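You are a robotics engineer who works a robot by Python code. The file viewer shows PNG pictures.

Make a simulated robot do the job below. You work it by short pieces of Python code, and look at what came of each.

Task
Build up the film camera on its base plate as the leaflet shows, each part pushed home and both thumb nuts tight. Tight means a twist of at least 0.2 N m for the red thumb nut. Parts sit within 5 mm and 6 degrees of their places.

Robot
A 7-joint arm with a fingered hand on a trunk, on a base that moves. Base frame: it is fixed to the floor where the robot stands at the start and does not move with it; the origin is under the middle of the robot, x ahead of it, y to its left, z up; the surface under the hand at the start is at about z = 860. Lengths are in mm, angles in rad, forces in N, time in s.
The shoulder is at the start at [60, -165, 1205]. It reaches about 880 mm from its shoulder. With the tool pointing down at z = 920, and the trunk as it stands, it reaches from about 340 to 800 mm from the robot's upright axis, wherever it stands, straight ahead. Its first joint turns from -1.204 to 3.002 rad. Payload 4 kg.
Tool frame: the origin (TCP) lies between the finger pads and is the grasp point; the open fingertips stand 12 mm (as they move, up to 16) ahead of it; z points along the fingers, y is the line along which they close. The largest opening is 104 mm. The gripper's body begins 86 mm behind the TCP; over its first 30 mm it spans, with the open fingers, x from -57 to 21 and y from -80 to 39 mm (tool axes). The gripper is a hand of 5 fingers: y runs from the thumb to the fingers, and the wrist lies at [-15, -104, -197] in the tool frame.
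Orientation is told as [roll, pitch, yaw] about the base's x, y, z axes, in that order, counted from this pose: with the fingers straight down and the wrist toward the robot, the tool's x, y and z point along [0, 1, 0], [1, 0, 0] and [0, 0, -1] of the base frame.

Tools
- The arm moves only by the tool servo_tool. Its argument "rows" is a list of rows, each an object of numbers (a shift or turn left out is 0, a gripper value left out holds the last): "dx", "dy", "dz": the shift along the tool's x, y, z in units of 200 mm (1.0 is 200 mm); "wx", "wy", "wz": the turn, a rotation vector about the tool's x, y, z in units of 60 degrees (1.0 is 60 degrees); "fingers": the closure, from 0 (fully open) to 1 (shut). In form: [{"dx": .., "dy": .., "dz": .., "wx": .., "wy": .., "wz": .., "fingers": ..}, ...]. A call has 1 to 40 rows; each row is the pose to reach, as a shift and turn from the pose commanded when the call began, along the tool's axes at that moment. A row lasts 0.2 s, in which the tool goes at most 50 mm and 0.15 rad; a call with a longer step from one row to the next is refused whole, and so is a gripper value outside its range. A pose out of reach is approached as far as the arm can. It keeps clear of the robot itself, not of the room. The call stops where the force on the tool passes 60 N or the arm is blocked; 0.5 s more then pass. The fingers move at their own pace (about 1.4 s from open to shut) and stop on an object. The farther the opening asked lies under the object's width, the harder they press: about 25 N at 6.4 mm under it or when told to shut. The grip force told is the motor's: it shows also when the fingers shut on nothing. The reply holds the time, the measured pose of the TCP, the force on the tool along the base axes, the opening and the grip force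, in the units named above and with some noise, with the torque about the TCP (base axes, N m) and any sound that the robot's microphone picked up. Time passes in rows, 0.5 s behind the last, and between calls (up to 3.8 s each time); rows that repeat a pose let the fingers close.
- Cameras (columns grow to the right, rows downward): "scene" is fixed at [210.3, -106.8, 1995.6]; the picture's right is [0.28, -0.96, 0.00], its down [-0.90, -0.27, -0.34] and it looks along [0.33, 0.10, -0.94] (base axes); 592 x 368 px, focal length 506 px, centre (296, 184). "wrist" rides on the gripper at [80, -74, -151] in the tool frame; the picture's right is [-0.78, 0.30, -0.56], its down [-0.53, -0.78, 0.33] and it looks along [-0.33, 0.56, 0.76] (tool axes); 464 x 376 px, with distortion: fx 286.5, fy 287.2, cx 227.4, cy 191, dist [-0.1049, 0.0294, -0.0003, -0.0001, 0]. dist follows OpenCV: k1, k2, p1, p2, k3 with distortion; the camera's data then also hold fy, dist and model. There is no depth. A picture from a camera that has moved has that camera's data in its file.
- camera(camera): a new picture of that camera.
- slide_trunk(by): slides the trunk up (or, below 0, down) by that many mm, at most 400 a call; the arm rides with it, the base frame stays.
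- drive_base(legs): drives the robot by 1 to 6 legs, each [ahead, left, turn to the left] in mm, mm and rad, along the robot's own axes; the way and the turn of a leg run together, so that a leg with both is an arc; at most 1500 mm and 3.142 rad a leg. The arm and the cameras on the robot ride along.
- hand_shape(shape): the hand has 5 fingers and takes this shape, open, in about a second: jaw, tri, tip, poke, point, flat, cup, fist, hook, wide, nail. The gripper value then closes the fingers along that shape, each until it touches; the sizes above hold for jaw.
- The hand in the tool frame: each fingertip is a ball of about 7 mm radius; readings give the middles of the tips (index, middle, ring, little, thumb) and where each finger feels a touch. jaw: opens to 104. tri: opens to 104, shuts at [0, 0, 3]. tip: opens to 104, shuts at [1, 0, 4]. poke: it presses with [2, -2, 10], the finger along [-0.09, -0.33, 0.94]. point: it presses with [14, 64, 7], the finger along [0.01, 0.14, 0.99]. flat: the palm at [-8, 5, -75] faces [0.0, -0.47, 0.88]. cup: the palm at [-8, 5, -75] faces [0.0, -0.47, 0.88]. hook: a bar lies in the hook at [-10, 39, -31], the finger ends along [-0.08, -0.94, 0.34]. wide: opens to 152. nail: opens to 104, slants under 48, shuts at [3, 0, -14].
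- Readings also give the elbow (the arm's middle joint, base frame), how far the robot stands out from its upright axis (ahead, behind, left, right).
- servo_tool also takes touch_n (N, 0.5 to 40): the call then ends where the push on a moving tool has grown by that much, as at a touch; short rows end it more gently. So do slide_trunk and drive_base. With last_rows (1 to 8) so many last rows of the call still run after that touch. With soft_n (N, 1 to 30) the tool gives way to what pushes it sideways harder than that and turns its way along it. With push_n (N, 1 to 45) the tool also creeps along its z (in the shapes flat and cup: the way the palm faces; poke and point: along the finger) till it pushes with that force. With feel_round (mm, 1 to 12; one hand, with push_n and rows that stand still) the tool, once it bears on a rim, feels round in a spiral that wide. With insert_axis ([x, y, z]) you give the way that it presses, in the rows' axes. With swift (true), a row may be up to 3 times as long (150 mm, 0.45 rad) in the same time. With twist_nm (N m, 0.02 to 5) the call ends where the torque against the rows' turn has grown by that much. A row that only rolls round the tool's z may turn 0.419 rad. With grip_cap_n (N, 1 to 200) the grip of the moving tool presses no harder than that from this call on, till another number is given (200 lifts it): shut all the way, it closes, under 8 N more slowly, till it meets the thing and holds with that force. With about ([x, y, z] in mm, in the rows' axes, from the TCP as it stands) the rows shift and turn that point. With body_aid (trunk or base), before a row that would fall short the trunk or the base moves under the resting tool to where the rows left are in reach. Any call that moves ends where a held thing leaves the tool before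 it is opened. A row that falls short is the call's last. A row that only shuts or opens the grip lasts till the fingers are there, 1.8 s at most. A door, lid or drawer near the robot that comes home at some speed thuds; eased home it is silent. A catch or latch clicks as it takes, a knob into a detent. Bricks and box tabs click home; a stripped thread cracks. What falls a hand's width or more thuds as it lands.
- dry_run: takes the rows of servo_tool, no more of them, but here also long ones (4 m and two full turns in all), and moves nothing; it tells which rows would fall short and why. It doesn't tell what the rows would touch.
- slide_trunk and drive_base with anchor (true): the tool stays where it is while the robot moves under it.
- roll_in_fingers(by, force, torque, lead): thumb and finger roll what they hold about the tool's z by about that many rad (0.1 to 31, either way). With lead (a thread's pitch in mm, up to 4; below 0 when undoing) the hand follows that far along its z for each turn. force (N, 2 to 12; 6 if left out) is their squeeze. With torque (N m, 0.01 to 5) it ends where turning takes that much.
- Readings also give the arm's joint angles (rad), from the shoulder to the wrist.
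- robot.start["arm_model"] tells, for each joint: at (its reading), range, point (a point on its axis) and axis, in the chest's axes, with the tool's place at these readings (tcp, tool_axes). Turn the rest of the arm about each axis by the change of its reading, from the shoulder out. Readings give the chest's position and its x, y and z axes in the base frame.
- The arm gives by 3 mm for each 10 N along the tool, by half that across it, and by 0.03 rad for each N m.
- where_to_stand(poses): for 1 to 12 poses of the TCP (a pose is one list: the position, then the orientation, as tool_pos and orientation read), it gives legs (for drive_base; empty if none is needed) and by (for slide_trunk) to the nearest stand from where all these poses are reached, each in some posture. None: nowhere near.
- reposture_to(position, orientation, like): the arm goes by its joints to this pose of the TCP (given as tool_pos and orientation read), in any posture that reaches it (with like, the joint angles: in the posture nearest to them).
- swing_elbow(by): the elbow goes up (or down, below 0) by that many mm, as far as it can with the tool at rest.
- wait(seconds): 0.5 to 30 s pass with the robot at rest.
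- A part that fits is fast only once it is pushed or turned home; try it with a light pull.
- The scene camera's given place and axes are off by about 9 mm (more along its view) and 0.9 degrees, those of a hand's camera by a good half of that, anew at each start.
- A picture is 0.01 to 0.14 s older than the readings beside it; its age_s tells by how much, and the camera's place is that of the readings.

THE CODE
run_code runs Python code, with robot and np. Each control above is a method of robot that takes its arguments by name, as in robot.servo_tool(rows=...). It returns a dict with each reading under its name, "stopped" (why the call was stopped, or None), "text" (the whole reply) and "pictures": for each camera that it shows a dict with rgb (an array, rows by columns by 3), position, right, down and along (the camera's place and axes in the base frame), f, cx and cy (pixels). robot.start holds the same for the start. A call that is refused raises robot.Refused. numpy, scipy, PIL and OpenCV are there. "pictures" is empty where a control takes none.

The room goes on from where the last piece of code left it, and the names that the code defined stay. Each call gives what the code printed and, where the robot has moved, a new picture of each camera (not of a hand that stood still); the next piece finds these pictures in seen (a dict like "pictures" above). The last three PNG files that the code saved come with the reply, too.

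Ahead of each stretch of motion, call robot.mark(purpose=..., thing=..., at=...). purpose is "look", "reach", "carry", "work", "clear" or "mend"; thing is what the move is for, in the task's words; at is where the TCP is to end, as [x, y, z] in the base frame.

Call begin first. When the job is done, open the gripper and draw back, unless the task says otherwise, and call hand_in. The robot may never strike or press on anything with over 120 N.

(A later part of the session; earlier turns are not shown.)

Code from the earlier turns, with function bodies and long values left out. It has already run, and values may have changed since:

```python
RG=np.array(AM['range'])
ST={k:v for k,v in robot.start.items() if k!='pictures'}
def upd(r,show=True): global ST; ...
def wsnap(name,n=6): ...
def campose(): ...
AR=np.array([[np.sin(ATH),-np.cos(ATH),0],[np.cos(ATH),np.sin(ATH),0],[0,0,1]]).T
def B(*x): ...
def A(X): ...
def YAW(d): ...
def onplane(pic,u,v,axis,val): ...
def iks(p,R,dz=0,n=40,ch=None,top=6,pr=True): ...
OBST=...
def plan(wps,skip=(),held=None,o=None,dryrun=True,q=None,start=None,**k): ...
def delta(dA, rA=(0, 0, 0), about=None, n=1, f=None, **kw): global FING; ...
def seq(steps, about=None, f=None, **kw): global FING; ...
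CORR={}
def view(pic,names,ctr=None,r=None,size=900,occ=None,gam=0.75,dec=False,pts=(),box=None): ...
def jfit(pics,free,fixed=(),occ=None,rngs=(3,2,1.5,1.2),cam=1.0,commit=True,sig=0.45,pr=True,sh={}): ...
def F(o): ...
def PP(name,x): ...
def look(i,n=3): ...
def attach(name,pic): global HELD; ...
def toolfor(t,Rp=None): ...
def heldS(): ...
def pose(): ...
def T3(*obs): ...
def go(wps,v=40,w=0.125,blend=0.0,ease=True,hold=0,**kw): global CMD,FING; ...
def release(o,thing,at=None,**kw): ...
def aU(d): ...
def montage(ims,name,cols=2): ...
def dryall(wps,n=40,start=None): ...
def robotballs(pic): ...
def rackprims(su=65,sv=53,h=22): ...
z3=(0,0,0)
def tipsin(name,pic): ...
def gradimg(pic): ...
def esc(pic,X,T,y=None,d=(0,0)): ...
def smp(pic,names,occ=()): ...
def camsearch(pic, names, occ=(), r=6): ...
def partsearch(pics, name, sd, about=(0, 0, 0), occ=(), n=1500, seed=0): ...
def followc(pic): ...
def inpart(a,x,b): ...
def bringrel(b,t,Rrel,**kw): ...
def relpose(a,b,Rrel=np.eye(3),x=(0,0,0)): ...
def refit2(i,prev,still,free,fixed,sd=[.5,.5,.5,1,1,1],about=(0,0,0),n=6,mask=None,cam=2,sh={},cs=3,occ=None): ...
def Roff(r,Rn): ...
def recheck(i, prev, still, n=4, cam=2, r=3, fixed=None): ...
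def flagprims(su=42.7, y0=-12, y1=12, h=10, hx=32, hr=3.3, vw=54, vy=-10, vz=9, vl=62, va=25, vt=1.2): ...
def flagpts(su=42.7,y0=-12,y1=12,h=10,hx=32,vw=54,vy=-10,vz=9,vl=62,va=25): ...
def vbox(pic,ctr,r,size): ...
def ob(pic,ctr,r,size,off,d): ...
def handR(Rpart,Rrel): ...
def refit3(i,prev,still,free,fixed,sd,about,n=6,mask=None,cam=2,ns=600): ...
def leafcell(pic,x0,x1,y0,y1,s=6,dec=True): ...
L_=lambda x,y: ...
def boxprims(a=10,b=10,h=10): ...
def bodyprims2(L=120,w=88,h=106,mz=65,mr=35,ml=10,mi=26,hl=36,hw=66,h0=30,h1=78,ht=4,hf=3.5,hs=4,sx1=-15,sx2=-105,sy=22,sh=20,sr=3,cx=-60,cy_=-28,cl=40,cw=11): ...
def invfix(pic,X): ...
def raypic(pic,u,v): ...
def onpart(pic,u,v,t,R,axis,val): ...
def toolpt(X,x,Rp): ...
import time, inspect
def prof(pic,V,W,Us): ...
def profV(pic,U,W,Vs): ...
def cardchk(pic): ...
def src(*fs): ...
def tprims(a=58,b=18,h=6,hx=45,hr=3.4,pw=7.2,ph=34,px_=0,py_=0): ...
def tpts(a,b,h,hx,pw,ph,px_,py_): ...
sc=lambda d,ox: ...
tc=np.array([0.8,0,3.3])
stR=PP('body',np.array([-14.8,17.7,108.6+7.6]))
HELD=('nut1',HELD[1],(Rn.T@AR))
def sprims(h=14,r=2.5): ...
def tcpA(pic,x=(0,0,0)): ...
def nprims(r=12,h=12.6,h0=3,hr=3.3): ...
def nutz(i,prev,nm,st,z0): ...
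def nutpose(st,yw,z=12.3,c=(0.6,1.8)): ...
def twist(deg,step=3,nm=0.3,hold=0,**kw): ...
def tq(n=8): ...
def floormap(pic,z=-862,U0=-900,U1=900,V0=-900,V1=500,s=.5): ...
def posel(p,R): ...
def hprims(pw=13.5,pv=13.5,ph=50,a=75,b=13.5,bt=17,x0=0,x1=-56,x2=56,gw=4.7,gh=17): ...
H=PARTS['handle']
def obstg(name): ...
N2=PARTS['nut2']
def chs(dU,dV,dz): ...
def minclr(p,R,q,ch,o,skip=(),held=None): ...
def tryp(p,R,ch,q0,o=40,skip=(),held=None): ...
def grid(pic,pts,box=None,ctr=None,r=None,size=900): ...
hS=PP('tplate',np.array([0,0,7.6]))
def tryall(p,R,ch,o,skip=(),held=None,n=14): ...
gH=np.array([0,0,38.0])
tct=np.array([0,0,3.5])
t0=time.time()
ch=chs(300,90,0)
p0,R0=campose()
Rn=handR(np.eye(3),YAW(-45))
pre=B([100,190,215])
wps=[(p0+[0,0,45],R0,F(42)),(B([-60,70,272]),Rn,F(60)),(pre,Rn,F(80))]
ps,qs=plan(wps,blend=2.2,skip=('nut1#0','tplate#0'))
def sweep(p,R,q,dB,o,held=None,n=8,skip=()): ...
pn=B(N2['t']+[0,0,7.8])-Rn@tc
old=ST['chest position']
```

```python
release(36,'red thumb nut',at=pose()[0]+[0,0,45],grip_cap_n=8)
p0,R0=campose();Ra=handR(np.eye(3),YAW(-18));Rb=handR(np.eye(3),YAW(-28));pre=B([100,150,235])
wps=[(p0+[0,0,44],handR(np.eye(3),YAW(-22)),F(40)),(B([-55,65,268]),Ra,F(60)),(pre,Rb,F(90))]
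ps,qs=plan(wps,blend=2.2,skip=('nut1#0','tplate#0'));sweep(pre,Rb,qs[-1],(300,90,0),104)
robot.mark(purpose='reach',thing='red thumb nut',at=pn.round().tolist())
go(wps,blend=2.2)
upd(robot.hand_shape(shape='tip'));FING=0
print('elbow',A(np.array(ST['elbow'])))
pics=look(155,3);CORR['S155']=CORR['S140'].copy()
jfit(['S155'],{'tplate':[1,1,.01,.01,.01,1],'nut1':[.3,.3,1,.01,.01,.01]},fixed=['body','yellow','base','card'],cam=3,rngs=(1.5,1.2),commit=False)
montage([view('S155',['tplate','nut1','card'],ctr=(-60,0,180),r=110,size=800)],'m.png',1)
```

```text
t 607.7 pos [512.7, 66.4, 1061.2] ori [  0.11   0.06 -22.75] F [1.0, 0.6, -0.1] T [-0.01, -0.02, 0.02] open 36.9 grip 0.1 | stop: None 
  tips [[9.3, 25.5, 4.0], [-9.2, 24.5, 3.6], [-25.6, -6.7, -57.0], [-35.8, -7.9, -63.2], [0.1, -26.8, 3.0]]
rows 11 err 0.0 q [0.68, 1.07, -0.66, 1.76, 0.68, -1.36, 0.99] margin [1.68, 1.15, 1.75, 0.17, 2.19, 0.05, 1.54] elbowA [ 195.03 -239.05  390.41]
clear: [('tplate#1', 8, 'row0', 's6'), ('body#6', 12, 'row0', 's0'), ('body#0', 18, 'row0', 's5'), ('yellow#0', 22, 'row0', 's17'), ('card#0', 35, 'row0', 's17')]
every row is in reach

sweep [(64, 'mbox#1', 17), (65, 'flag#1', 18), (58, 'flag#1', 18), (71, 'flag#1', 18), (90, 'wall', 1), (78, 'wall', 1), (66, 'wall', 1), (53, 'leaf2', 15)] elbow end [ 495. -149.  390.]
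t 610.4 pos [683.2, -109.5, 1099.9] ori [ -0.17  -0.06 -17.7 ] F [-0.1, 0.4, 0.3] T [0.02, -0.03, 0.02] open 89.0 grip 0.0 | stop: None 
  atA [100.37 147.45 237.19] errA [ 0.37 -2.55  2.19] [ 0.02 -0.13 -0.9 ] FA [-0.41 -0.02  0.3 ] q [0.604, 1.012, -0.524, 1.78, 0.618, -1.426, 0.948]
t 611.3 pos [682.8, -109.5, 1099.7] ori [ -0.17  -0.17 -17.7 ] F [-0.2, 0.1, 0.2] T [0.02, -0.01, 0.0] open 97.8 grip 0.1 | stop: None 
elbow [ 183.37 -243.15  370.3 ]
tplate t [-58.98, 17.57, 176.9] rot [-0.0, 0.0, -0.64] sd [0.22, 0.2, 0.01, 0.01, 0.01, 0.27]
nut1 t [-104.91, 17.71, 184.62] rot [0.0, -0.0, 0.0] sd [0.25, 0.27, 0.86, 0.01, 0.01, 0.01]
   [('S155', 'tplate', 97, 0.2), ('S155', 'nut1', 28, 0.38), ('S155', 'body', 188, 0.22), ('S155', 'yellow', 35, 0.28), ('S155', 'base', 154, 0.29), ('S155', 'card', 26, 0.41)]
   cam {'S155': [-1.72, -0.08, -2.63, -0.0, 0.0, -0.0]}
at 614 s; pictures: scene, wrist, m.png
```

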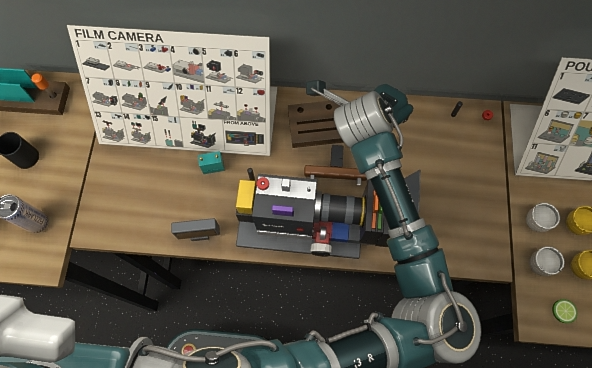

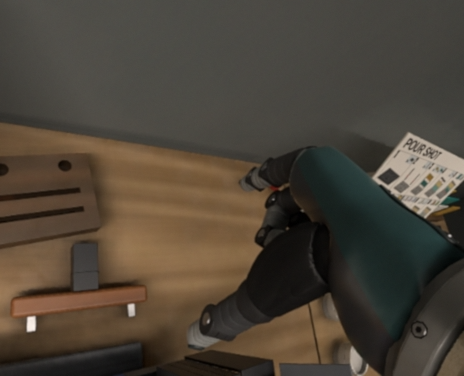

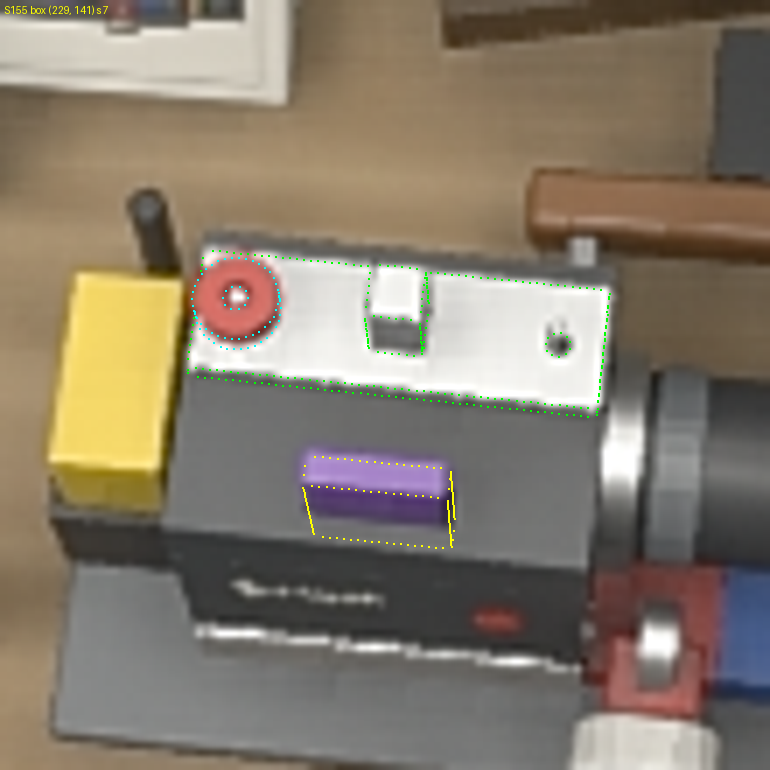

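```python
r=upd(robot.drive_base(legs=[[90,-300,0]]));print(ST['robot x, y, heading'],A(pose()[0]),A(np.array(ST['elbow'])))
Rn=handR(np.eye(3),YAW(-45));pn=B(N2['t']+[0,0,7.8])-Rn@tc
wps=[(pn+AR@[-4,-28,130],Rn,F(40)),(pn+AR@[0,-8,34],Rn,F(35),25)]
ps,qs=plan(wps,blend=2,skip=('table',))
```

```text
t 618.9 pos [830.5, -390.9, 1100.1] ori [ -0.11  -0.06 -17.82] F [0.5, -0.3, -0.6] T [0.02, -0.01, 0.0] open 97.7 grip 0.1 | stop: None 
[202.3, -142.8, 0.196] [404.06 236.19 237.77] [ 487.88 -151.81  371.8 ]
rows 11 err 0.0 q [0.65, 0.63, -0.71, 1.13, 0.26, -1.14, 1.19] margin [1.76, 1.03, 1.85, 0.75, 2.26, 0.58, 1.81] elbowA [395.72 -88.51 298.48]
clear: [('wall', 18, 'row10', 's2'), ('leaf2', 45, 'row2', 's11'), ('ant2', 49, 'row10', 's13'), ('flag#1', 134, 'row10', 's26'), ('mbox#0', 166, 'row10', 's27')]
every row is in reach
at 621 s; pictures: scene, wrist
```

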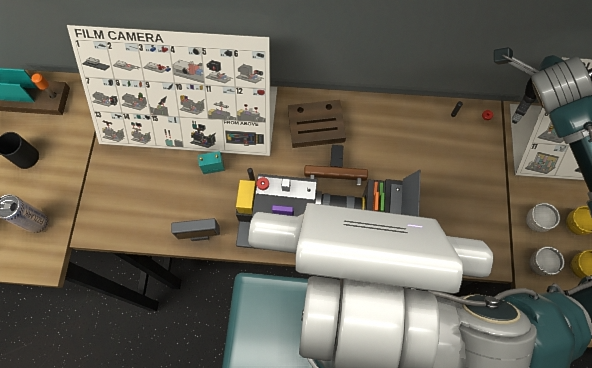

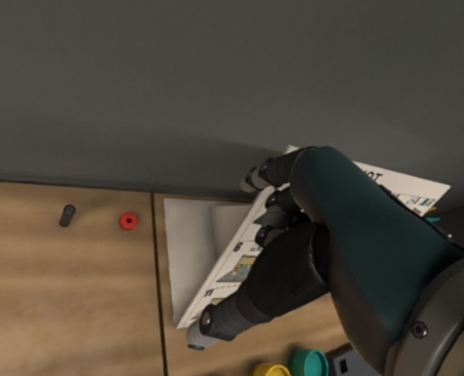

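```python
pics=look(156,3);CORR['S156']=CORR['S155'].copy();CORR['W156']=np.zeros(6)
camsearch('W156',['nut2'],r=10)
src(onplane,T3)
montage([view('W156',['nut2'],box=(40,120,340,376),size=900,gam=.6),view('S155',[],box=(440,40,592,200),size=900,gam=.6),view('W155',[],box=(300,100,464,260),size=900,gam=.6),view('W154',[],box=(300,40,464,200),size=900,gam=.6)],'m.png',2)
```

```text
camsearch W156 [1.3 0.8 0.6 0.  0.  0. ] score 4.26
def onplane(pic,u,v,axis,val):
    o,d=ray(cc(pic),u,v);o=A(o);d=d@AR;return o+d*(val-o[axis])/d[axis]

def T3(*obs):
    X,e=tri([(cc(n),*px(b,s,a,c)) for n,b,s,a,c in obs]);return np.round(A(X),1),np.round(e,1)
at 625 s; pictures: m.png
```

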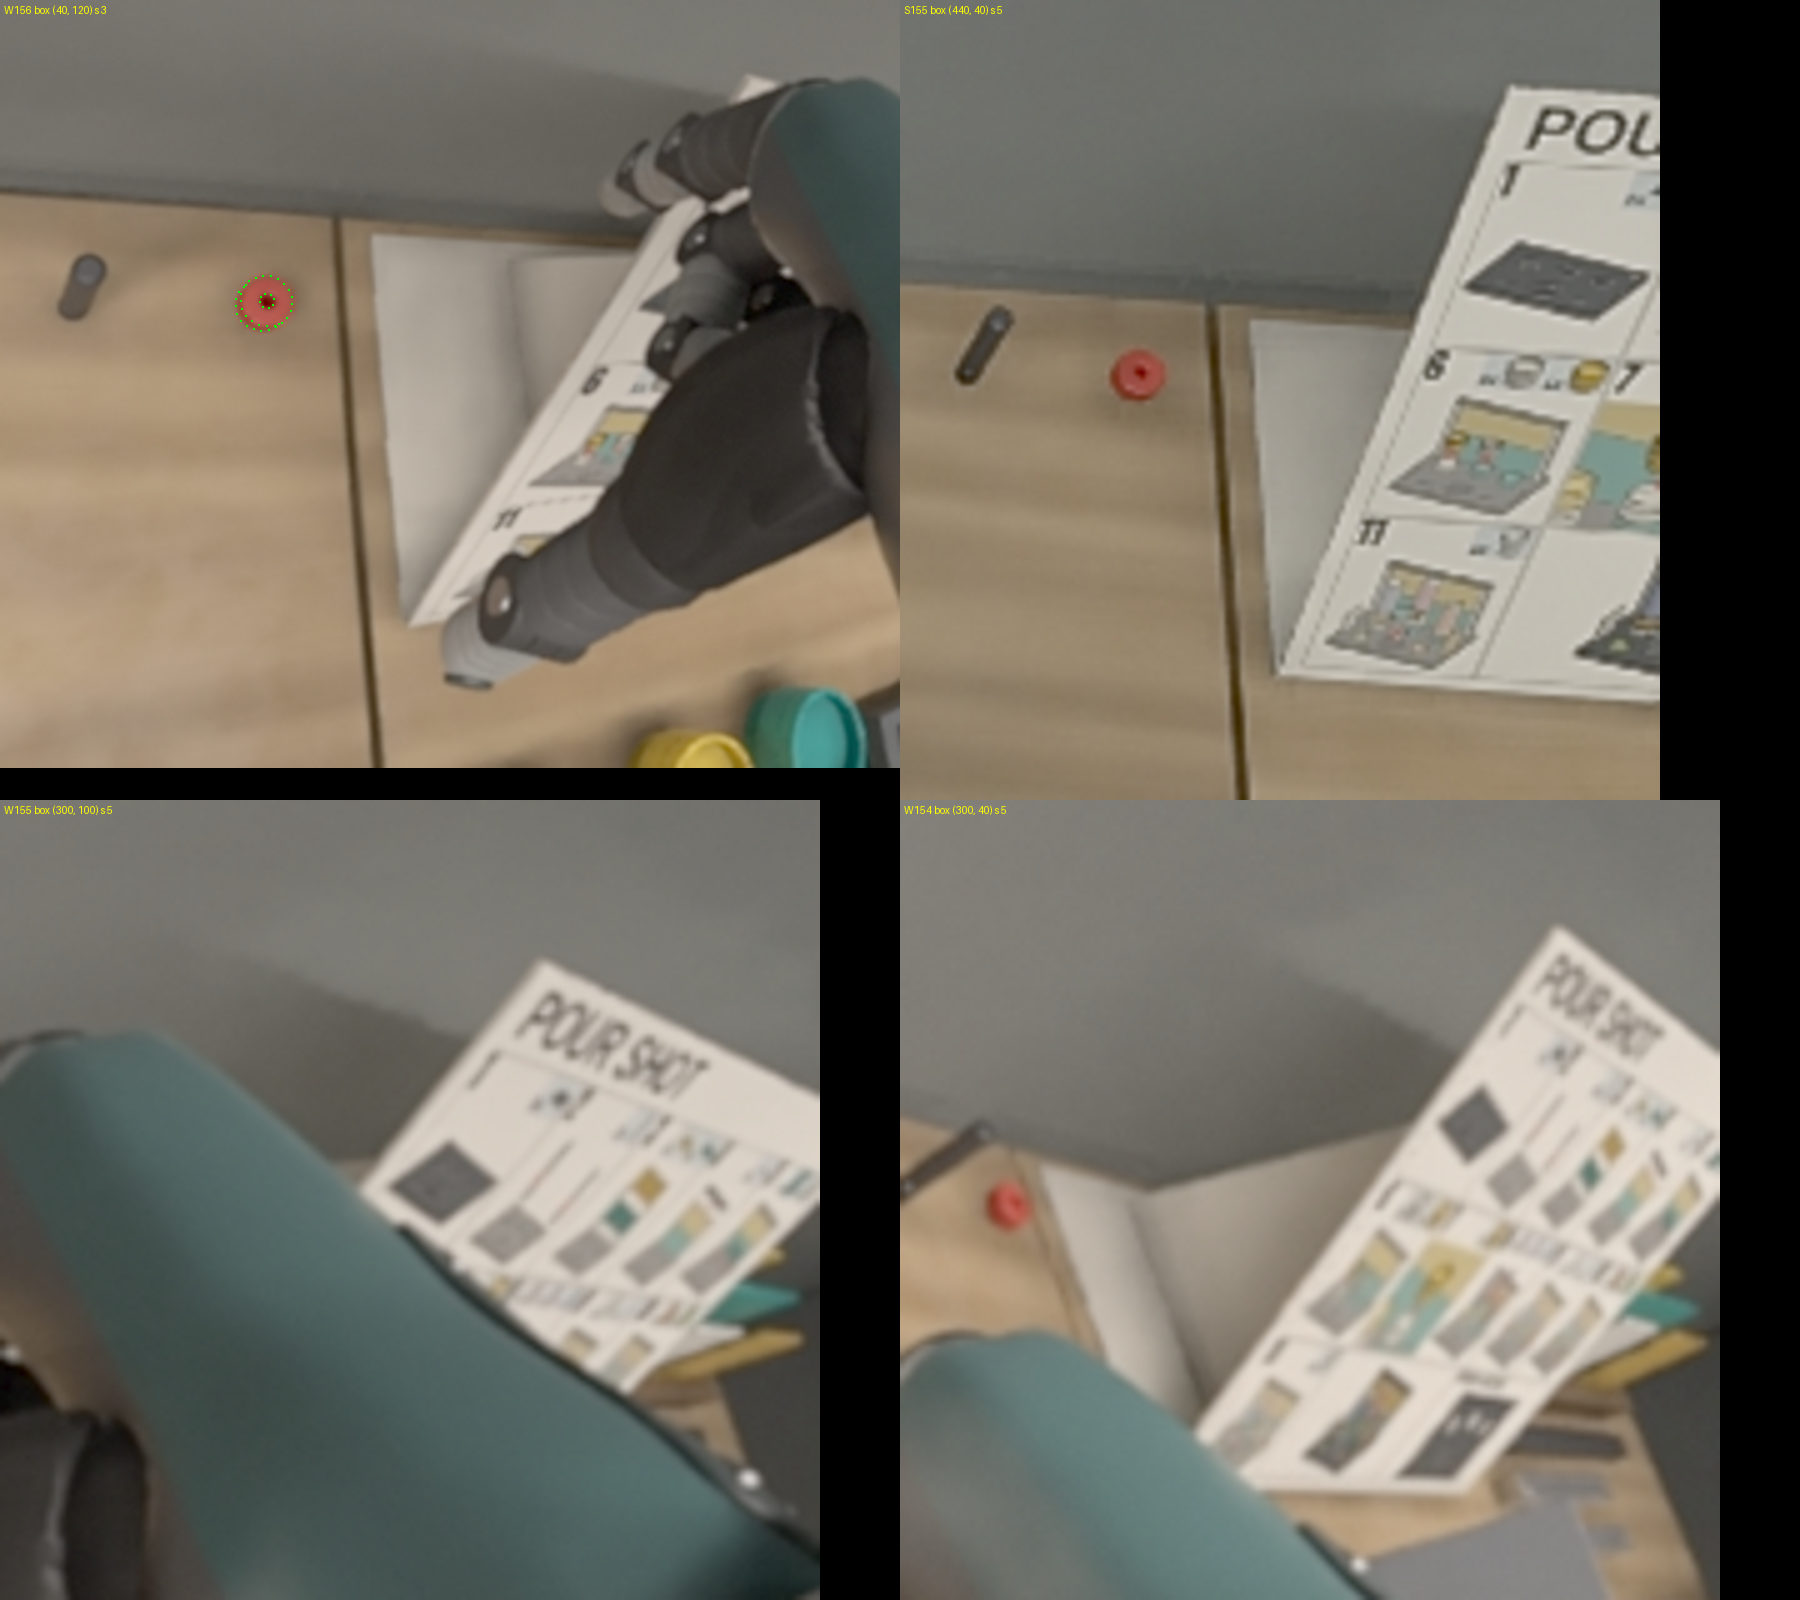

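```python
print(T3(('W156',(40,120),3,748,73),('S155',(440,40),5,1509-900,85),('W155',(300,100),5,541,958-800),('W154',(300,40),5,1556-900,925-800)))
print(T3(('W156',(40,120),3,410,627),('S155',(440,40),5,1279-900,675)))
print(onplane('W156',40+374/3,120+236/3,2,1),onplane('W156',40+410/3,120+627/3,2,1))
```

```text
(array([457.3, 314.4, 263.7]), array([1.7, 1.3, 1.4, 0.5]))
(array([463.9, 164.3,   3. ]), array([1.9, 1.9]))
[462.52 355.71   1.  ] [467.4  163.58   1.  ]
at 625 s; pictures: none, as the robot has not moved
```

```python
OBST.pop('leaf2')
for i,s in enumerate(np.linspace(0,1,14)):
    c_=np.array([464,164,3])*(1-s)+np.array([457,314.4,263.7])*s;OBST['lf2_%d'%i]=np.array([c_[0]+210,c_[1],0,420,14,c_[2]-11,c_[2]+11])
Rn=handR(np.eye(3),YAW(-40));pn=B(N2['t']+[0,0,7.8])-Rn@tc
wps=[(pn+AR@[-26,-55,185],Rn,F(55)),(pn+AR@[-22,-25,105],Rn,F(38)),(pn+AR@[-3,-8,36],Rn,F(35),25)]
ps,qs=plan(wps,blend=2,skip=('table',))
plan([(pn,Rn,F(34))],start=ps[-1][:2],q=qs[-1],o=34,skip=('table',))
```

```text
rows 11 err 0.0 q [0.65, 0.65, -0.73, 1.15, 0.3, -1.09, 1.13] margin [1.76, 1.06, 1.84, 0.74, 2.26, 0.51, 1.85] elbowA [403.06 -93.   301.22]
clear: [('lf2_9', 12, 'row7', 's11'), ('lf2_10', 14, 'row6', 's11'), ('wall', 15, 'row10', 's2'), ('lf2_12', 17, 'row0', 's1'), ('lf2_8', 18, 'row10', 's17')]
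every row is in reach

rows 6 err 0.0 q [0.67, 0.59, -0.75, 0.99, 0.27, -0.98, 1.12] margin [1.8, 0.99, 1.82, 0.95, 2.57, 0.92, 1.88] elbowA [383.86 -81.85 294.33]
clear: [('wall', 8, 'row5', 's2'), ('lf2_8', 19, 'row0', 's17'), ('lf2_9', 19, 'row0', 's17'), ('lf2_7', 26, 'row0', 's17'), ('lf2_10', 28, 'row0', 's17')]
at 628 s; pictures: scene, wrist
```

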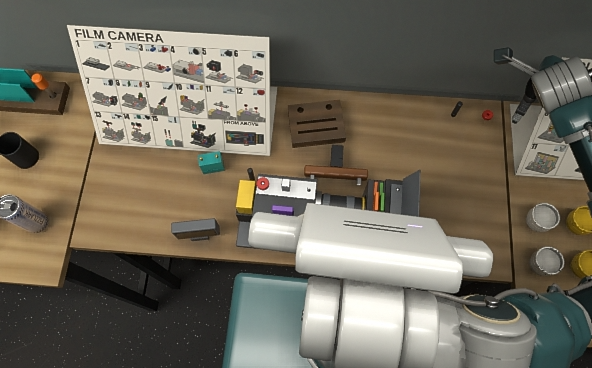

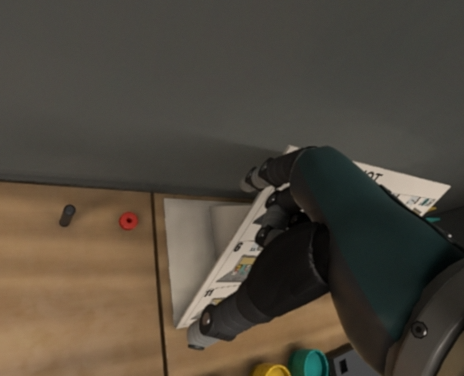

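```python
wps=[(pn+AR@[-32,-58,190],Rn,F(55)),(pn+AR@[-28,-18,85],Rn,F(38)),(pn+AR@[-3,-6,32],Rn,F(35),25)]
ps,qs=plan(wps,blend=1.8,skip=('table',),dryrun=False)
go(wps,blend=1.8)
wsnap('W157',3);CORR['W157']=CORR['W156'].copy();camsearch('W157',['nut2'],r=7)
jfit(['W157'],{'nut2':[.01]*6},cam=3,rngs=(2,1.5,1.2));tipsin('nut2','W157')
montage([view('W157',['nut2'],ctr=N2['t']+[0,0,20],r=70,size=800)],'m.png',1)
```

```text
rows 11 err 0.0 q [0.65, 0.65, -0.73, 1.13, 0.3, -1.08, 1.13] margin [1.76, 1.05, 1.83, 0.74, 2.26, 0.49, 1.84] elbowA [400.64 -90.77 300.92]
clear: [('wall', 13, 'row10', 's2'), ('lf2_12', 18, 'row0', 's1'), ('lf2_9', 20, 'row9', 's17'), ('lf2_8', 20, 'row10', 's17'), ('lf2_11', 21, 'row0', 's1')]
t 634.2 pos [898.1, -368.8, 907.5] ori [  0.     0.11 -28.82] F [0.0, -0.1, 0.9] T [0.02, 0.01, -0.01] open 36.5 grip 0.1 | stop: None 
  atA [396.05 307.42  44.2 ] errA [-1.57 -0.87  1.09] [-0.09  0.12 -0.03] FA [ 0.1  -0.02  0.9 ] q [0.632, 0.637, -0.689, 1.143, 0.276, -1.086, 1.105]
camsearch W157 [-0.7 -0.1 -0.7  0.   0.   0. ] score 3.77
nut2 t [400.01, 314.8, 0.0] rot [0.0, -0.0, 0.0] sd [0.01, 0.01, 0.01, 0.01, 0.01, 0.01]
   [('W157', 'nut2', 55, 0.09)]
   cam {'W157': [-0.02, -0.12, -0.59, 0.09, 0.11, -0.02]}
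tips in nut2 [[11.8, 10.4, 40.9], [-21.2, -27.7, 41.8]] touch []
at 634 s; pictures: scene, wrist, m.png
```

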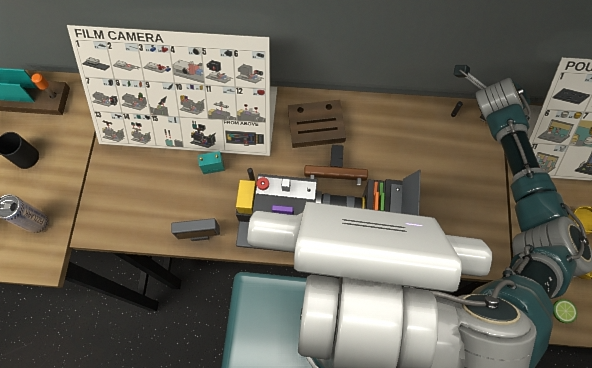

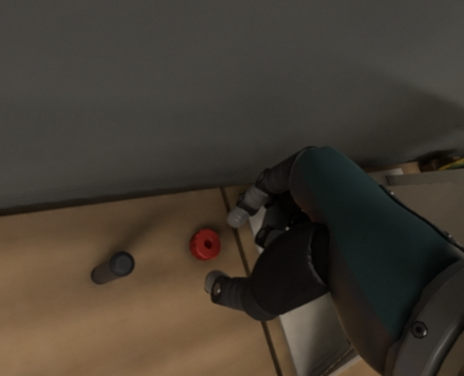

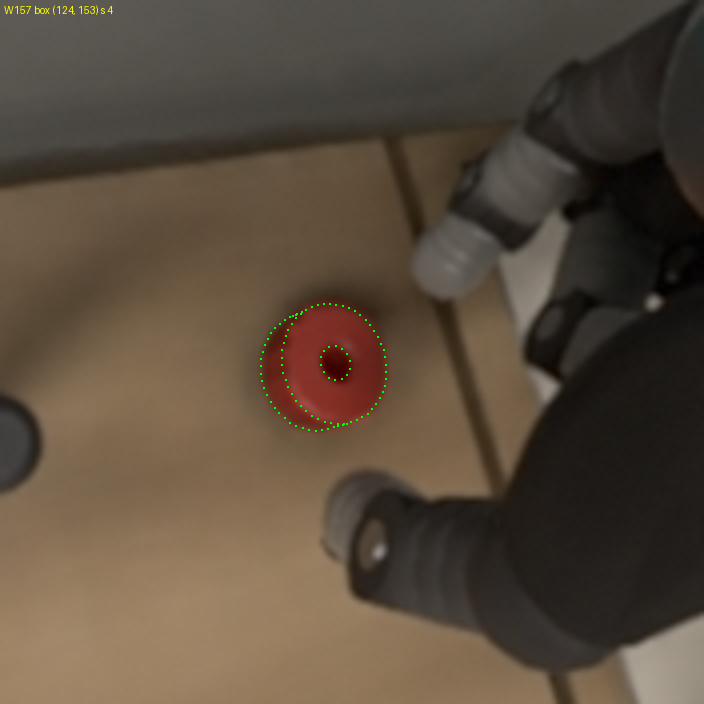

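```python
d=np.array([4.5,8.3,-32.5])
seq([(d*[.45,.45,.25],z3,F(35)),(d*[.9,.9,.55],z3,F(35)),(d*[1,1,.85],z3,F(34)),(d,z3,F(34)),(d,z3,F(34))],touch_n=3)
wsnap('W158',2);CORR['W158']=CORR['W157'].copy();camsearch('W158',['nut2'],r=3)
jfit(['W158'],{'nut2':[.01]*6},cam=2,rngs=(2,1.5,1.2));tipsin('nut2','W158')
```

```text
t 636.0 pos [908.8, -373.0, 873.0] ori [  0.     0.11 -28.76] F [-0.2, -0.9, 0.5] T [0.01, 0.0, 0.02] open 34.5 grip 0.2 | stop: None 
  moved [  7.71  10.08 -31.34] [-0.03 -0.14  0.11] nowA [403.02 316.83  12.35] FA [ 0.84 -0.37  0.5 ] TA [0.0, 0.01, 0.02]
camsearch W158 [ 1.9  0.7  0.8  0.1  0.1 -0. ] score 3.43
nut2 t [400.01, 314.8, 0.0] rot [0.0, -0.0, 0.0] sd [0.01, 0.01, 0.01, 0.01, 0.01, 0.01]
   [('W158', 'nut2', 57, 0.16)]
   cam {'W158': [1.06, 0.36, 0.5, 0.09, -0.16, 0.04]}
tips in nut2 [[16.3, 20.0, 7.3], [-13.9, -18.3, 9.1]] touch []
at 636 s; pictures: scene, wrist
```

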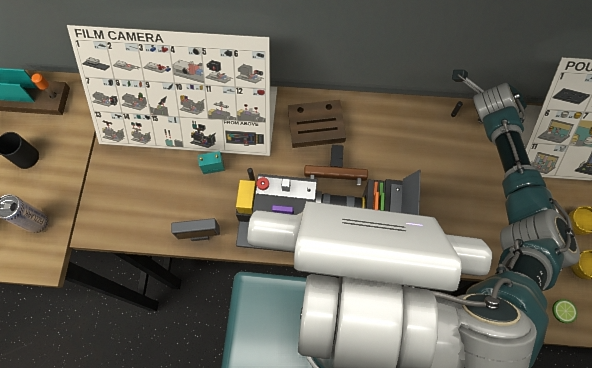

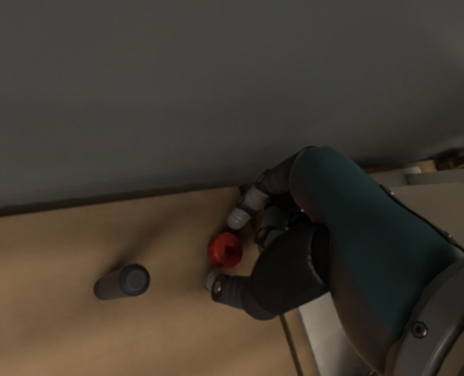

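```python
seq([([-1.1,-1,0],z3,F(30)),([-1.1,-1,0],z3,1),([-1.1,-1,0],z3,1)],grip_cap_n=7)
wsnap('W159',3);CORR['W159']=CORR['W158'].copy()
partsearch(['W159'],'nut2',[1,1,.5,2,2,.01],about=(0,0,8),n=200)
jfit(['W159'],{'nut2':[1,1,.7,3,3,.01]},cam=.05,rngs=(1.5,1.2));tipsin('nut2','W159');attach('nut2','W159')
p0,R0=pose();R45=handR(np.eye(3),YAW(45));HELD=('nut2',HELD[1],R0.T@AR)
pb=B(stR+[300,90,112])
wps=[(p0+AR@[-2,-3,24],R0,1,10),(p0+AR@[-30,-22,80],R0),(p0+AR@[-55,-90,210],handR(np.eye(3),YAW(-15))),(pb,R45)]
ps,qs=plan(wps,held=heldS(),o=24,blend=1.8,skip=('table',));sweep(pb,R45,qs[-1],(-300,-90,0),24,held=heldS())
```

```text
t 637.9 pos [907.6, -370.6, 873.5] ori [  0.06   0.06 -28.82] F [-0.7, 0.0, 0.2] T [0.0, -0.02, -0.03] open 19.7 grip 6.5 | stop: None 
  moved [-3.15 -1.46 -0.66] [ 0.16  0.14 -0.09] nowA [399.86 315.37  11.68] FA [ 0.06 -0.2  -0.25] TA [0.02, -0.0, -0.03]
partsearch nut2 [-1.6  0.6 -0.4 -0.1 -0.2 -0. ] score 3.27 from 2.37 [np.float64(3.26), np.float64(3.25), np.float64(3.27), np.float64(3.26), np.float64(3.26)]
nut2 t [399.95, 316.18, 0.15] rot [0.48, 0.28, -0.0] sd [0.46, 0.29, 0.55, 1.45, 0.93, 0.01]
   [('W159', 'nut2', 41, 0.15)]
   cam {'W159': [0.0, 0.0, 0.0, 0.0, -0.0, 0.0]}
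tips in nut2 [[9.6, 12.1, 7.3], [-11.7, -14.7, 8.0]] touch [[6.4, 8.4, 7.6], [-7.5, -10.6, 9.1]]
held nut2 at [ 0.42  0.69 11.53] rot off deg [[-0.77  0.64 -0.01]
 [ 0.64  0.77 -0.  ]
 [ 0.   -0.01 -1.  ]]
rows 18 err 0.0 q [0.48, 1.42, -0.48, 2.12, 1.58, -1.01, -0.2] margin [1.63, 0.98, 1.87, 0.4, 1.28, 0.7, 1.89] elbowA [ 537.57 -227.93  472.13]
clear: [('wall', 9, 'row0', 's2'), ('lf2_9', 24, 'row3', 's17'), ('lf2_8', 24, 'row2', 's17'), ('lf2_10', 27, 'row4', 's11'), ('lf2_7', 30, 'row2', 's17')]
every row is in reach

sweep [(104, 'flag#1', 0), (66, 'flag#1', 23), (41, 'flag#1', 23), (35, 'flag#1', 12), (49, 'flag#1', 12), (82, 'orange#1', 12), (92, 'body#5', 0), (74, 'tplate#1', 0)] elbow end [ 238. -318.  472.]
at 638 s; pictures: scene, wrist
```

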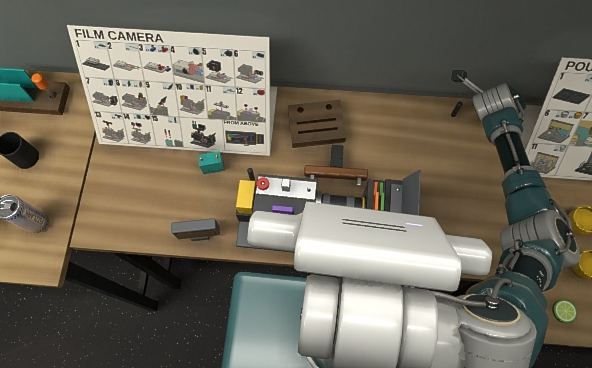

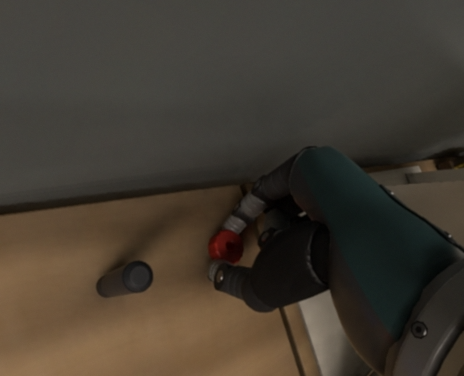

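```python
robot.mark(purpose='carry',thing='red thumb nut',at=B(stR+[0,0,17]).round().tolist())
go(wps,blend=1.8)
r=upd(robot.drive_base(legs=[[-90,300,0]]));print(ST['robot x, y, heading'],A(pose()[0]),A(np.array(ST['elbow'])))
HELD=('nut2',HELD[1],R45.T@AR)
ph,Rh=toolfor(stR+[0,0,13.3+8],0)
wps=[(ph+[0,0,25],Rh),(ph,Rh,1,14)]
plan(wps,held=heldS(),o=24,blend=1.5,dryrun=False);go(wps,blend=1.5)
CORR['W159']=np.array([-1.,-1,1.5,0,0,0]);CORR['S159']=CORR['S155'].copy()
FXB=['body','tplate','nut1','yellow','card','base']
pics=refit3(160,'W159',FXB,{},FXB,[1,1,1,1,1,.01],(0,0,8),ns=300)
print(N2['t']-stR);tipsin('nut2','W160')
montage([view(pics[0],['nut2','tplate','body'],ctr=stR+[0,0,15],r=50,size=900,pts=[stR,stR+[0,0,13.3]]),view(pics[1],['nut2','tplate','body'],ctr=stR+[-20,0,15],r=70,size=900)],'m.png',2)
```

```text
t 642.1 pos [680.8, -299.7, 1157.9] ori [-0.23  0.   56.26] F [-1.0, -0.5, -0.3] T [-0.01, 0.0, 0.0] open 20.3 grip 7.0 | stop: None 
  atA [287.3  108.86 296.23] errA [ 2.1   1.17 -0.27] [ 0.12 -0.13  0.06] FA [ 0.3  -1.08 -0.3 ] q [0.473, 1.401, -0.456, 2.124, 1.562, -1.033, -0.188]
t 644.6 pos [533.4, -19.8, 1159.3] ori [-0.23  0.   56.15] F [0.6, -0.5, -0.6] T [-0.03, -0.01, -0.02] open 19.9 grip 7.2 | stop: None 
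[51.6, 140.6, 0.196] [-16.76  16.9  296.56] [ 233.85 -320.06  464.2 ]
rows 5 err 0.0 q [0.34, 1.36, -0.54, 2.05, 1.46, -0.86, -0.27] margin [1.49, 1.16, 2.02, 0.41, 1.3, 1.01, 2.74] elbowA [ 230.29 -322.1   445.  ]
clear: [('body#5', 13, 'row4', 's0'), ('tplate#1', 15, 'row4', 's0'), ('tplate#0', 21, 'row4', 's0'), ('body#0', 29, 'row4', 's0'), ('body#1', 37, 'row4', 's12')]
t 646.2 pos [534.0, -22.1, 1080.9] ori [-0.11  0.   56.15] F [0.4, -0.4, 0.7] T [0.03, 0.01, 0.02] open 19.8 grip 7.2 | stop: None 
  atA [-13.12  17.93 217.34] errA [0.89 0.43 0.01] [ 0.03 -0.07 -0.09] FA [0.47 0.32 0.7 ] q [0.335, 1.361, -0.539, 2.066, 1.443, -0.864, -0.246]
camsearch W160 [-0.1 -0.4  1.5  0.   0.   0. ] score 4.83
partsearch nut2 [ 0.4 -0.   0.7  0.3 -0.2 -0. ] score 5.37 from 5.17 [np.float64(5.36), np.float64(5.37), np.float64(5.37), np.float64(5.37), np.float64(5.37)]
nut2 t [-12.59, 18.87, 204.78] rot [0.03, -1.11, -0.18] sd [0.23, 0.51, 0.62, 0.95, 1.17, 2.0]
   [('W160', 'nut2', 42, 0.12), ('W160', 'body', 252, 0.25), ('W160', 'tplate', 175, 0.25), ('W160', 'nut1', 56, 0.77), ('W160', 'yellow', 53, 0.38), ('W160', 'card', 45, 0.64), ('W160', 'base', 190, 0.33), ('S160', 'nut2', 14, 0.21), ('S160', 'body', 86, 0.2), ('S160', 'tplate', 78, 0.21), ('S160', 'nut1', 28, 0.43), ('S160', 'yellow', 35, 0.23), ('S160', 'card', 13, 0.36), ('S160', 'base', 121, 0.26)]
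   cam {'W160': [-1.47, -0.59, 1.62, -0.13, -0.17, -0.47], 'S160': [-1.31, -0.46, -1.31, -0.0, 0.0, -0.0]}
held nut2 at [ 0.14 -0.03 10.42] rot off deg [[-0.7  -0.71  0.01]
 [-0.71  0.7   0.02]
 [-0.02  0.   -1.  ]]
[ 2.21  1.17 20.28]
tips in nut2 [[-10.7, 11.1, 7.4], [12.1, -12.5, 7.4]] touch [[-7.9, 7.3, 7.4], [9.9, -8.4, 6.8]]
at 646 s; pictures: scene, wrist, m.png
```

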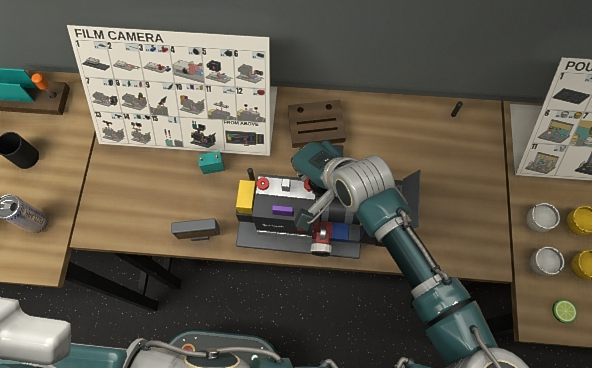

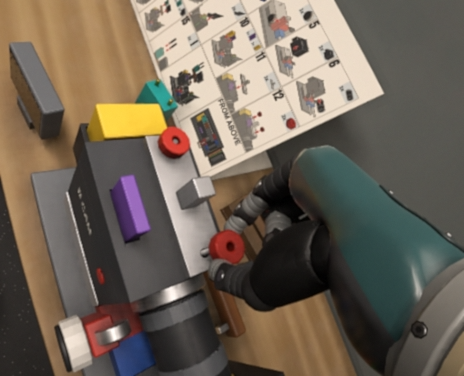

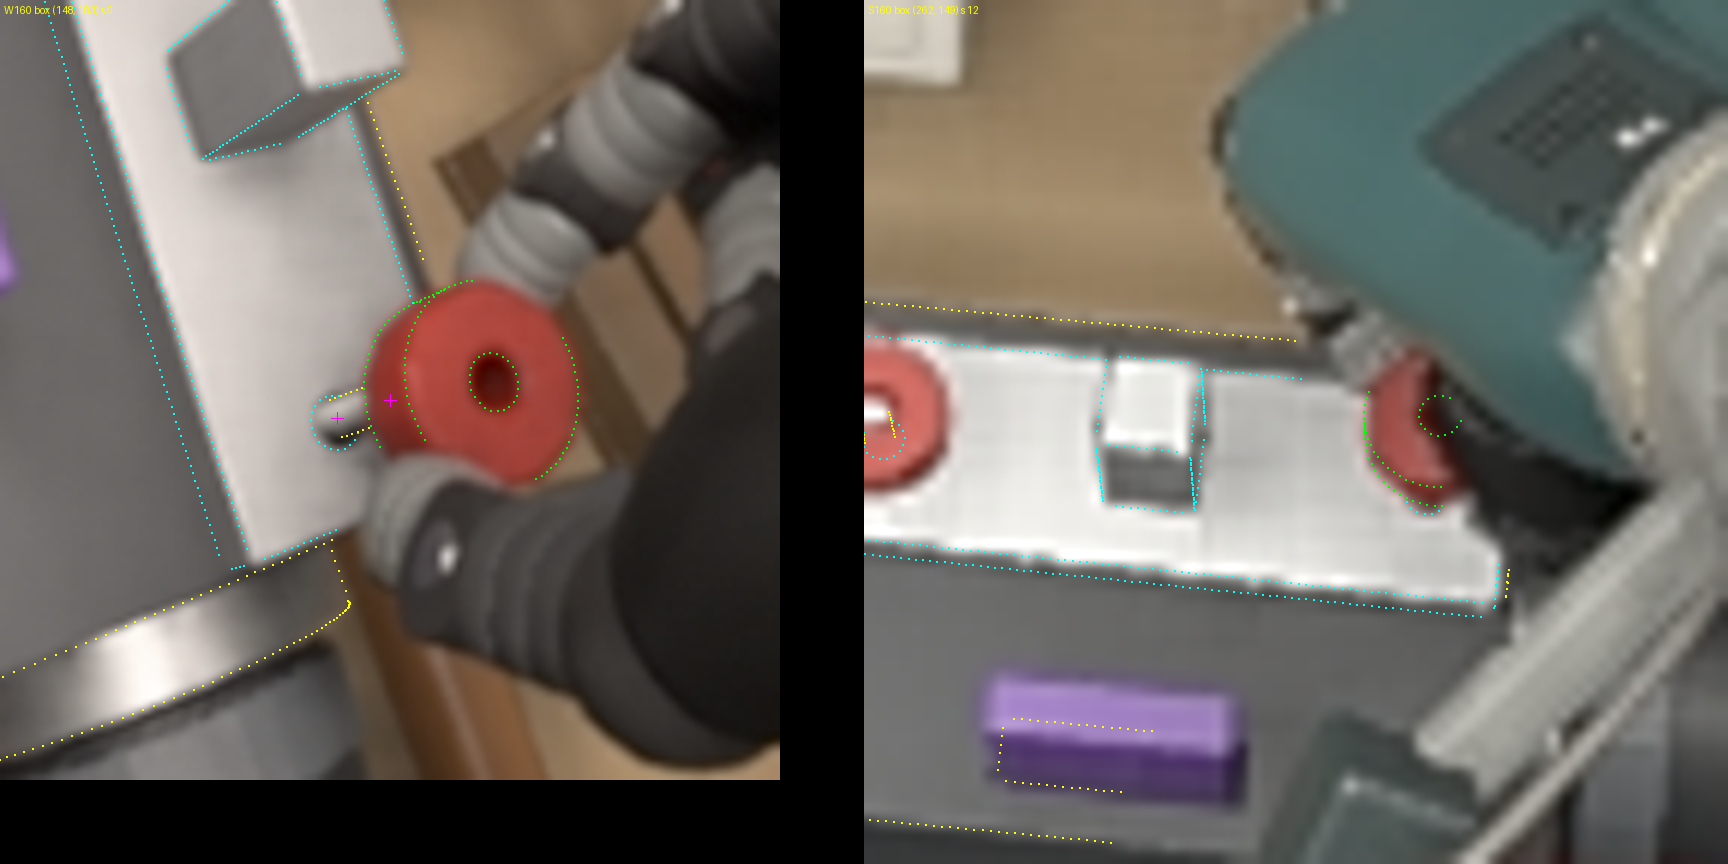

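```python
delta([-2.2,-1.4,-4],n=2)
pics=refit3(161,'W160',FXB,{},FXB,[.6,.6,.6,1,1,.01],(0,0,8),ns=200)
print(N2['t']-stR,tcpA('W161',(0.3,0.35,11))-stR)
```

```text
t 647.5 pos [532.3, -19.5, 1074.4] ori [-0.11  0.   56.15] F [-1.2, 0.4, 0.5] T [0.02, -0.04, 0.02] open 19.8 grip 6.4 | stop: None 
  moved [-2.55 -1.57 -3.91] [-0.01 -0.03  0.09] nowA [-15.02  16.39 212.66] FA [-0.62 -1.1   0.5 ] TA [0.04, 0.01, 0.02]
camsearch W161 [-1.5 -0.6  1.6 -0.1 -0.2 -0.5] score 4.84
partsearch nut2 [-0.2 -0.1  0.2  0.3 -0.2  0. ] score 5.59 from 5.56 [np.float64(5.59), np.float64(5.59), np.float64(5.59), np.float64(5.59), np.float64(5.59)]
nut2 t [-15.25, 17.39, 200.92] rot [0.01, -1.14, -0.08] sd [0.22, 0.5, 0.61, 0.93, 1.13, 2.0]
   [('W161', 'nut2', 42, 0.13), ('W161', 'body', 241, 0.25), ('W161', 'tplate', 172, 0.26), ('W161', 'nut1', 51, 0.8), ('W161', 'yellow', 54, 0.46), ('W161', 'card', 50, 0.71), ('W161', 'base', 187, 0.34), ('S161', 'nut2', 14, 0.29), ('S161', 'body', 80, 0.19), ('S161', 'tplate', 75, 0.22), ('S161', 'nut1', 28, 0.43), ('S161', 'yellow', 35, 0.23), ('S161', 'card', 13, 0.35), ('S161', 'base', 115, 0.24)]
   cam {'W161': [-1.42, -0.94, 2.11, -0.14, -0.23, -0.41], 'S161': [-1.29, -0.5, -1.14, -0.0, 0.0, -0.0]}
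held nut2 at [ 0.38 -0.22  9.9 ] rot off deg [[-0.7  -0.71  0.01]
 [-0.71  0.7   0.02]
 [-0.02  0.   -1.  ]]
[-0.46 -0.3  16.42] [-0.81  0.15 15.32]
at 648 s; pictures: scene, wrist
```

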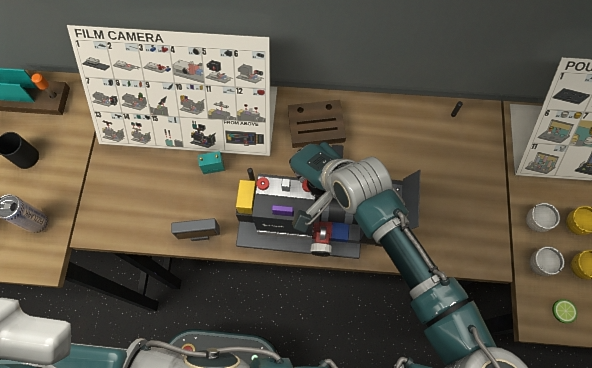

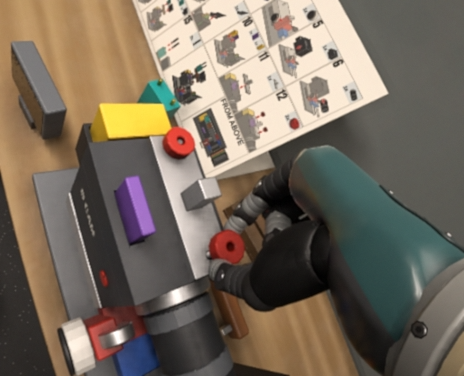

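```python
seq([([.5,.1,-z],z3) for z in (1.5,3,4.5,6,8,10,12,14,16)],touch_n=2.8)
pics=refit3(162,'W161',FXB,{},FXB,[.6,.6,.6,1,1,.01],(0,0,8),ns=200)
print(N2['t']-stR,tcpA('W162',(0.3,0.35,11))-stR)
```

```text
t 649.8 pos [532.6, -20.7, 1064.6] ori [-0.11  0.   56.15] F [0.0, -1.0, 1.1] T [0.03, 0.01, 0.02] open 21.1 grip 6.6 | stop: stopped in row 9: the force on the tool changed by as much as was asked; the commanded pose now lies on the row's line, as far along as the tool got {'stopped in row 9': "the force on the tool changed by as much as was asked; the commanded pose now lies on the row's line, as far along as the tool got"}
  moved [ 0.28 -0.28 -9.94] [ 0.03  0.02 -0.05] nowA [-14.74  16.12 202.72] FA [ 0.98 -0.19  1.1 ] TA [-0.0, 0.03, 0.02]
camsearch W162 [-2.  -0.6  2.3 -0.1 -0.2 -0.4] score 4.76
partsearch nut2 [-0.1 -0.1  0.2  0.2 -0.1 -0. ] score 5.66 from 5.64 [np.float64(5.66), np.float64(5.66), np.float64(5.66), np.float64(5.66), np.float64(5.65)]
nut2 t [-14.7, 16.87, 190.96] rot [-0.57, -1.38, -0.12] sd [0.22, 0.5, 0.62, 0.85, 1.1, 2.0]
   [('W162', 'nut2', 43, 0.13), ('W162', 'body', 239, 0.22), ('W162', 'tplate', 174, 0.24), ('W162', 'nut1', 56, 0.81), ('W162', 'yellow', 54, 0.32), ('W162', 'card', 50, 0.82), ('W162', 'base', 197, 0.35), ('S162', 'nut2', 14, 0.19), ('S162', 'body', 83, 0.19), ('S162', 'tplate', 74, 0.22), ('S162', 'nut1', 28, 0.41), ('S162', 'yellow', 35, 0.22), ('S162', 'card', 14, 0.35), ('S162', 'base', 110, 0.24)]
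   cam {'W162': [-1.47, -1.45, 2.48, -0.03, -0.17, -0.47], 'S162': [-1.23, -0.59, -0.8, -0.0, 0.0, -0.0]}
held nut2 at [ 0.53 -0.64  9.31] rot off deg [[-0.7  -0.71  0.01]
 [-0.71  0.7   0.03]
 [-0.03  0.01 -1.  ]]
[ 0.1  -0.82  6.46] [-0.45  0.04  4.77]
at 650 s; pictures: scene, wrist
```

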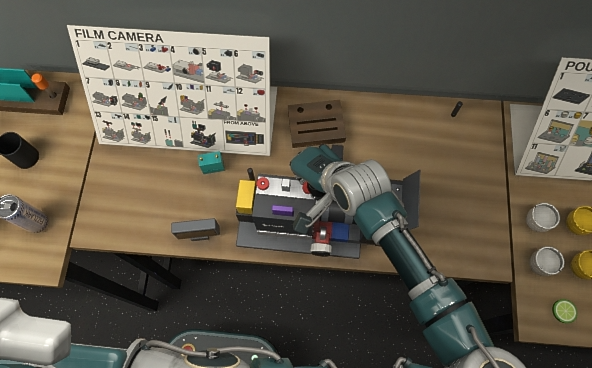

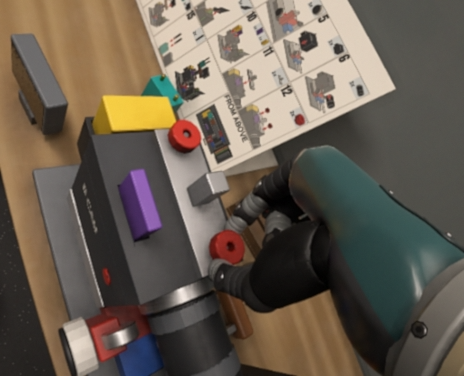

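```python
robot.mark(purpose='work',thing='red thumb nut',at=(pose()[0]-[0,0,4]).round().tolist())
r=upd(robot.roll_in_fingers(by=22.5,force=6,lead=1.05));print(r['text'][-300:]);FING=F(ST['opening'])
pics=nutz(163,'W162','nut2',stR,0.5)
montage([view(k,['nut2'] if k=='W163' else [],box=(185,205,275,295),size=720,gam=.6) for k in ('W162','W163')],'m.png',2)
```

```text
t 709.1 pos [531.5, -20.5, 1062.0] ori [-0.11  0.   56.15] F [0.4, -0.9, 0.7] T [-0.04, 0.04, 0.0] open 29.5 grip 0.0 | stop: None {'fingers rolled': 20.926, 'strokes': 30}
p): [-874.0, 36.0]
robot x, y, heading: [51.4, 140.9, 0.196]
stands out: [502.0, 240.0, 240.0, 573.0]
chest position: [52.6, 134.8, 1378.4]
chest axes: [[0.9806, 0.196, -0.0014], [-0.196, 0.9806, 0.0036], [0.0021, -0.0033, 1.0]]
stops so far: 1, the hardest at 64 N
fingers rolled: 20.926
strokes: 30
camsearch W163 [-2.4 -1.6  2.6 -0.  -0.2 -0.5] score 4.88
partsearch nut2 [-0.1  0.   1.  -0.  -0.1 -0. ] score 5.33 from 5.02 [np.float64(5.33), np.float64(5.33), np.float64(5.33), np.float64(5.33), np.float64(5.33)]
nut gap [-0.04  0.01  1.65] TCP [-0.64  0.38 12.48]
tips in nut2 [[-15.6, 15.6, 7.5], [14.4, -15.4, 7.8]] touch []
at 709 s; pictures: scene, wrist, m.png
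```

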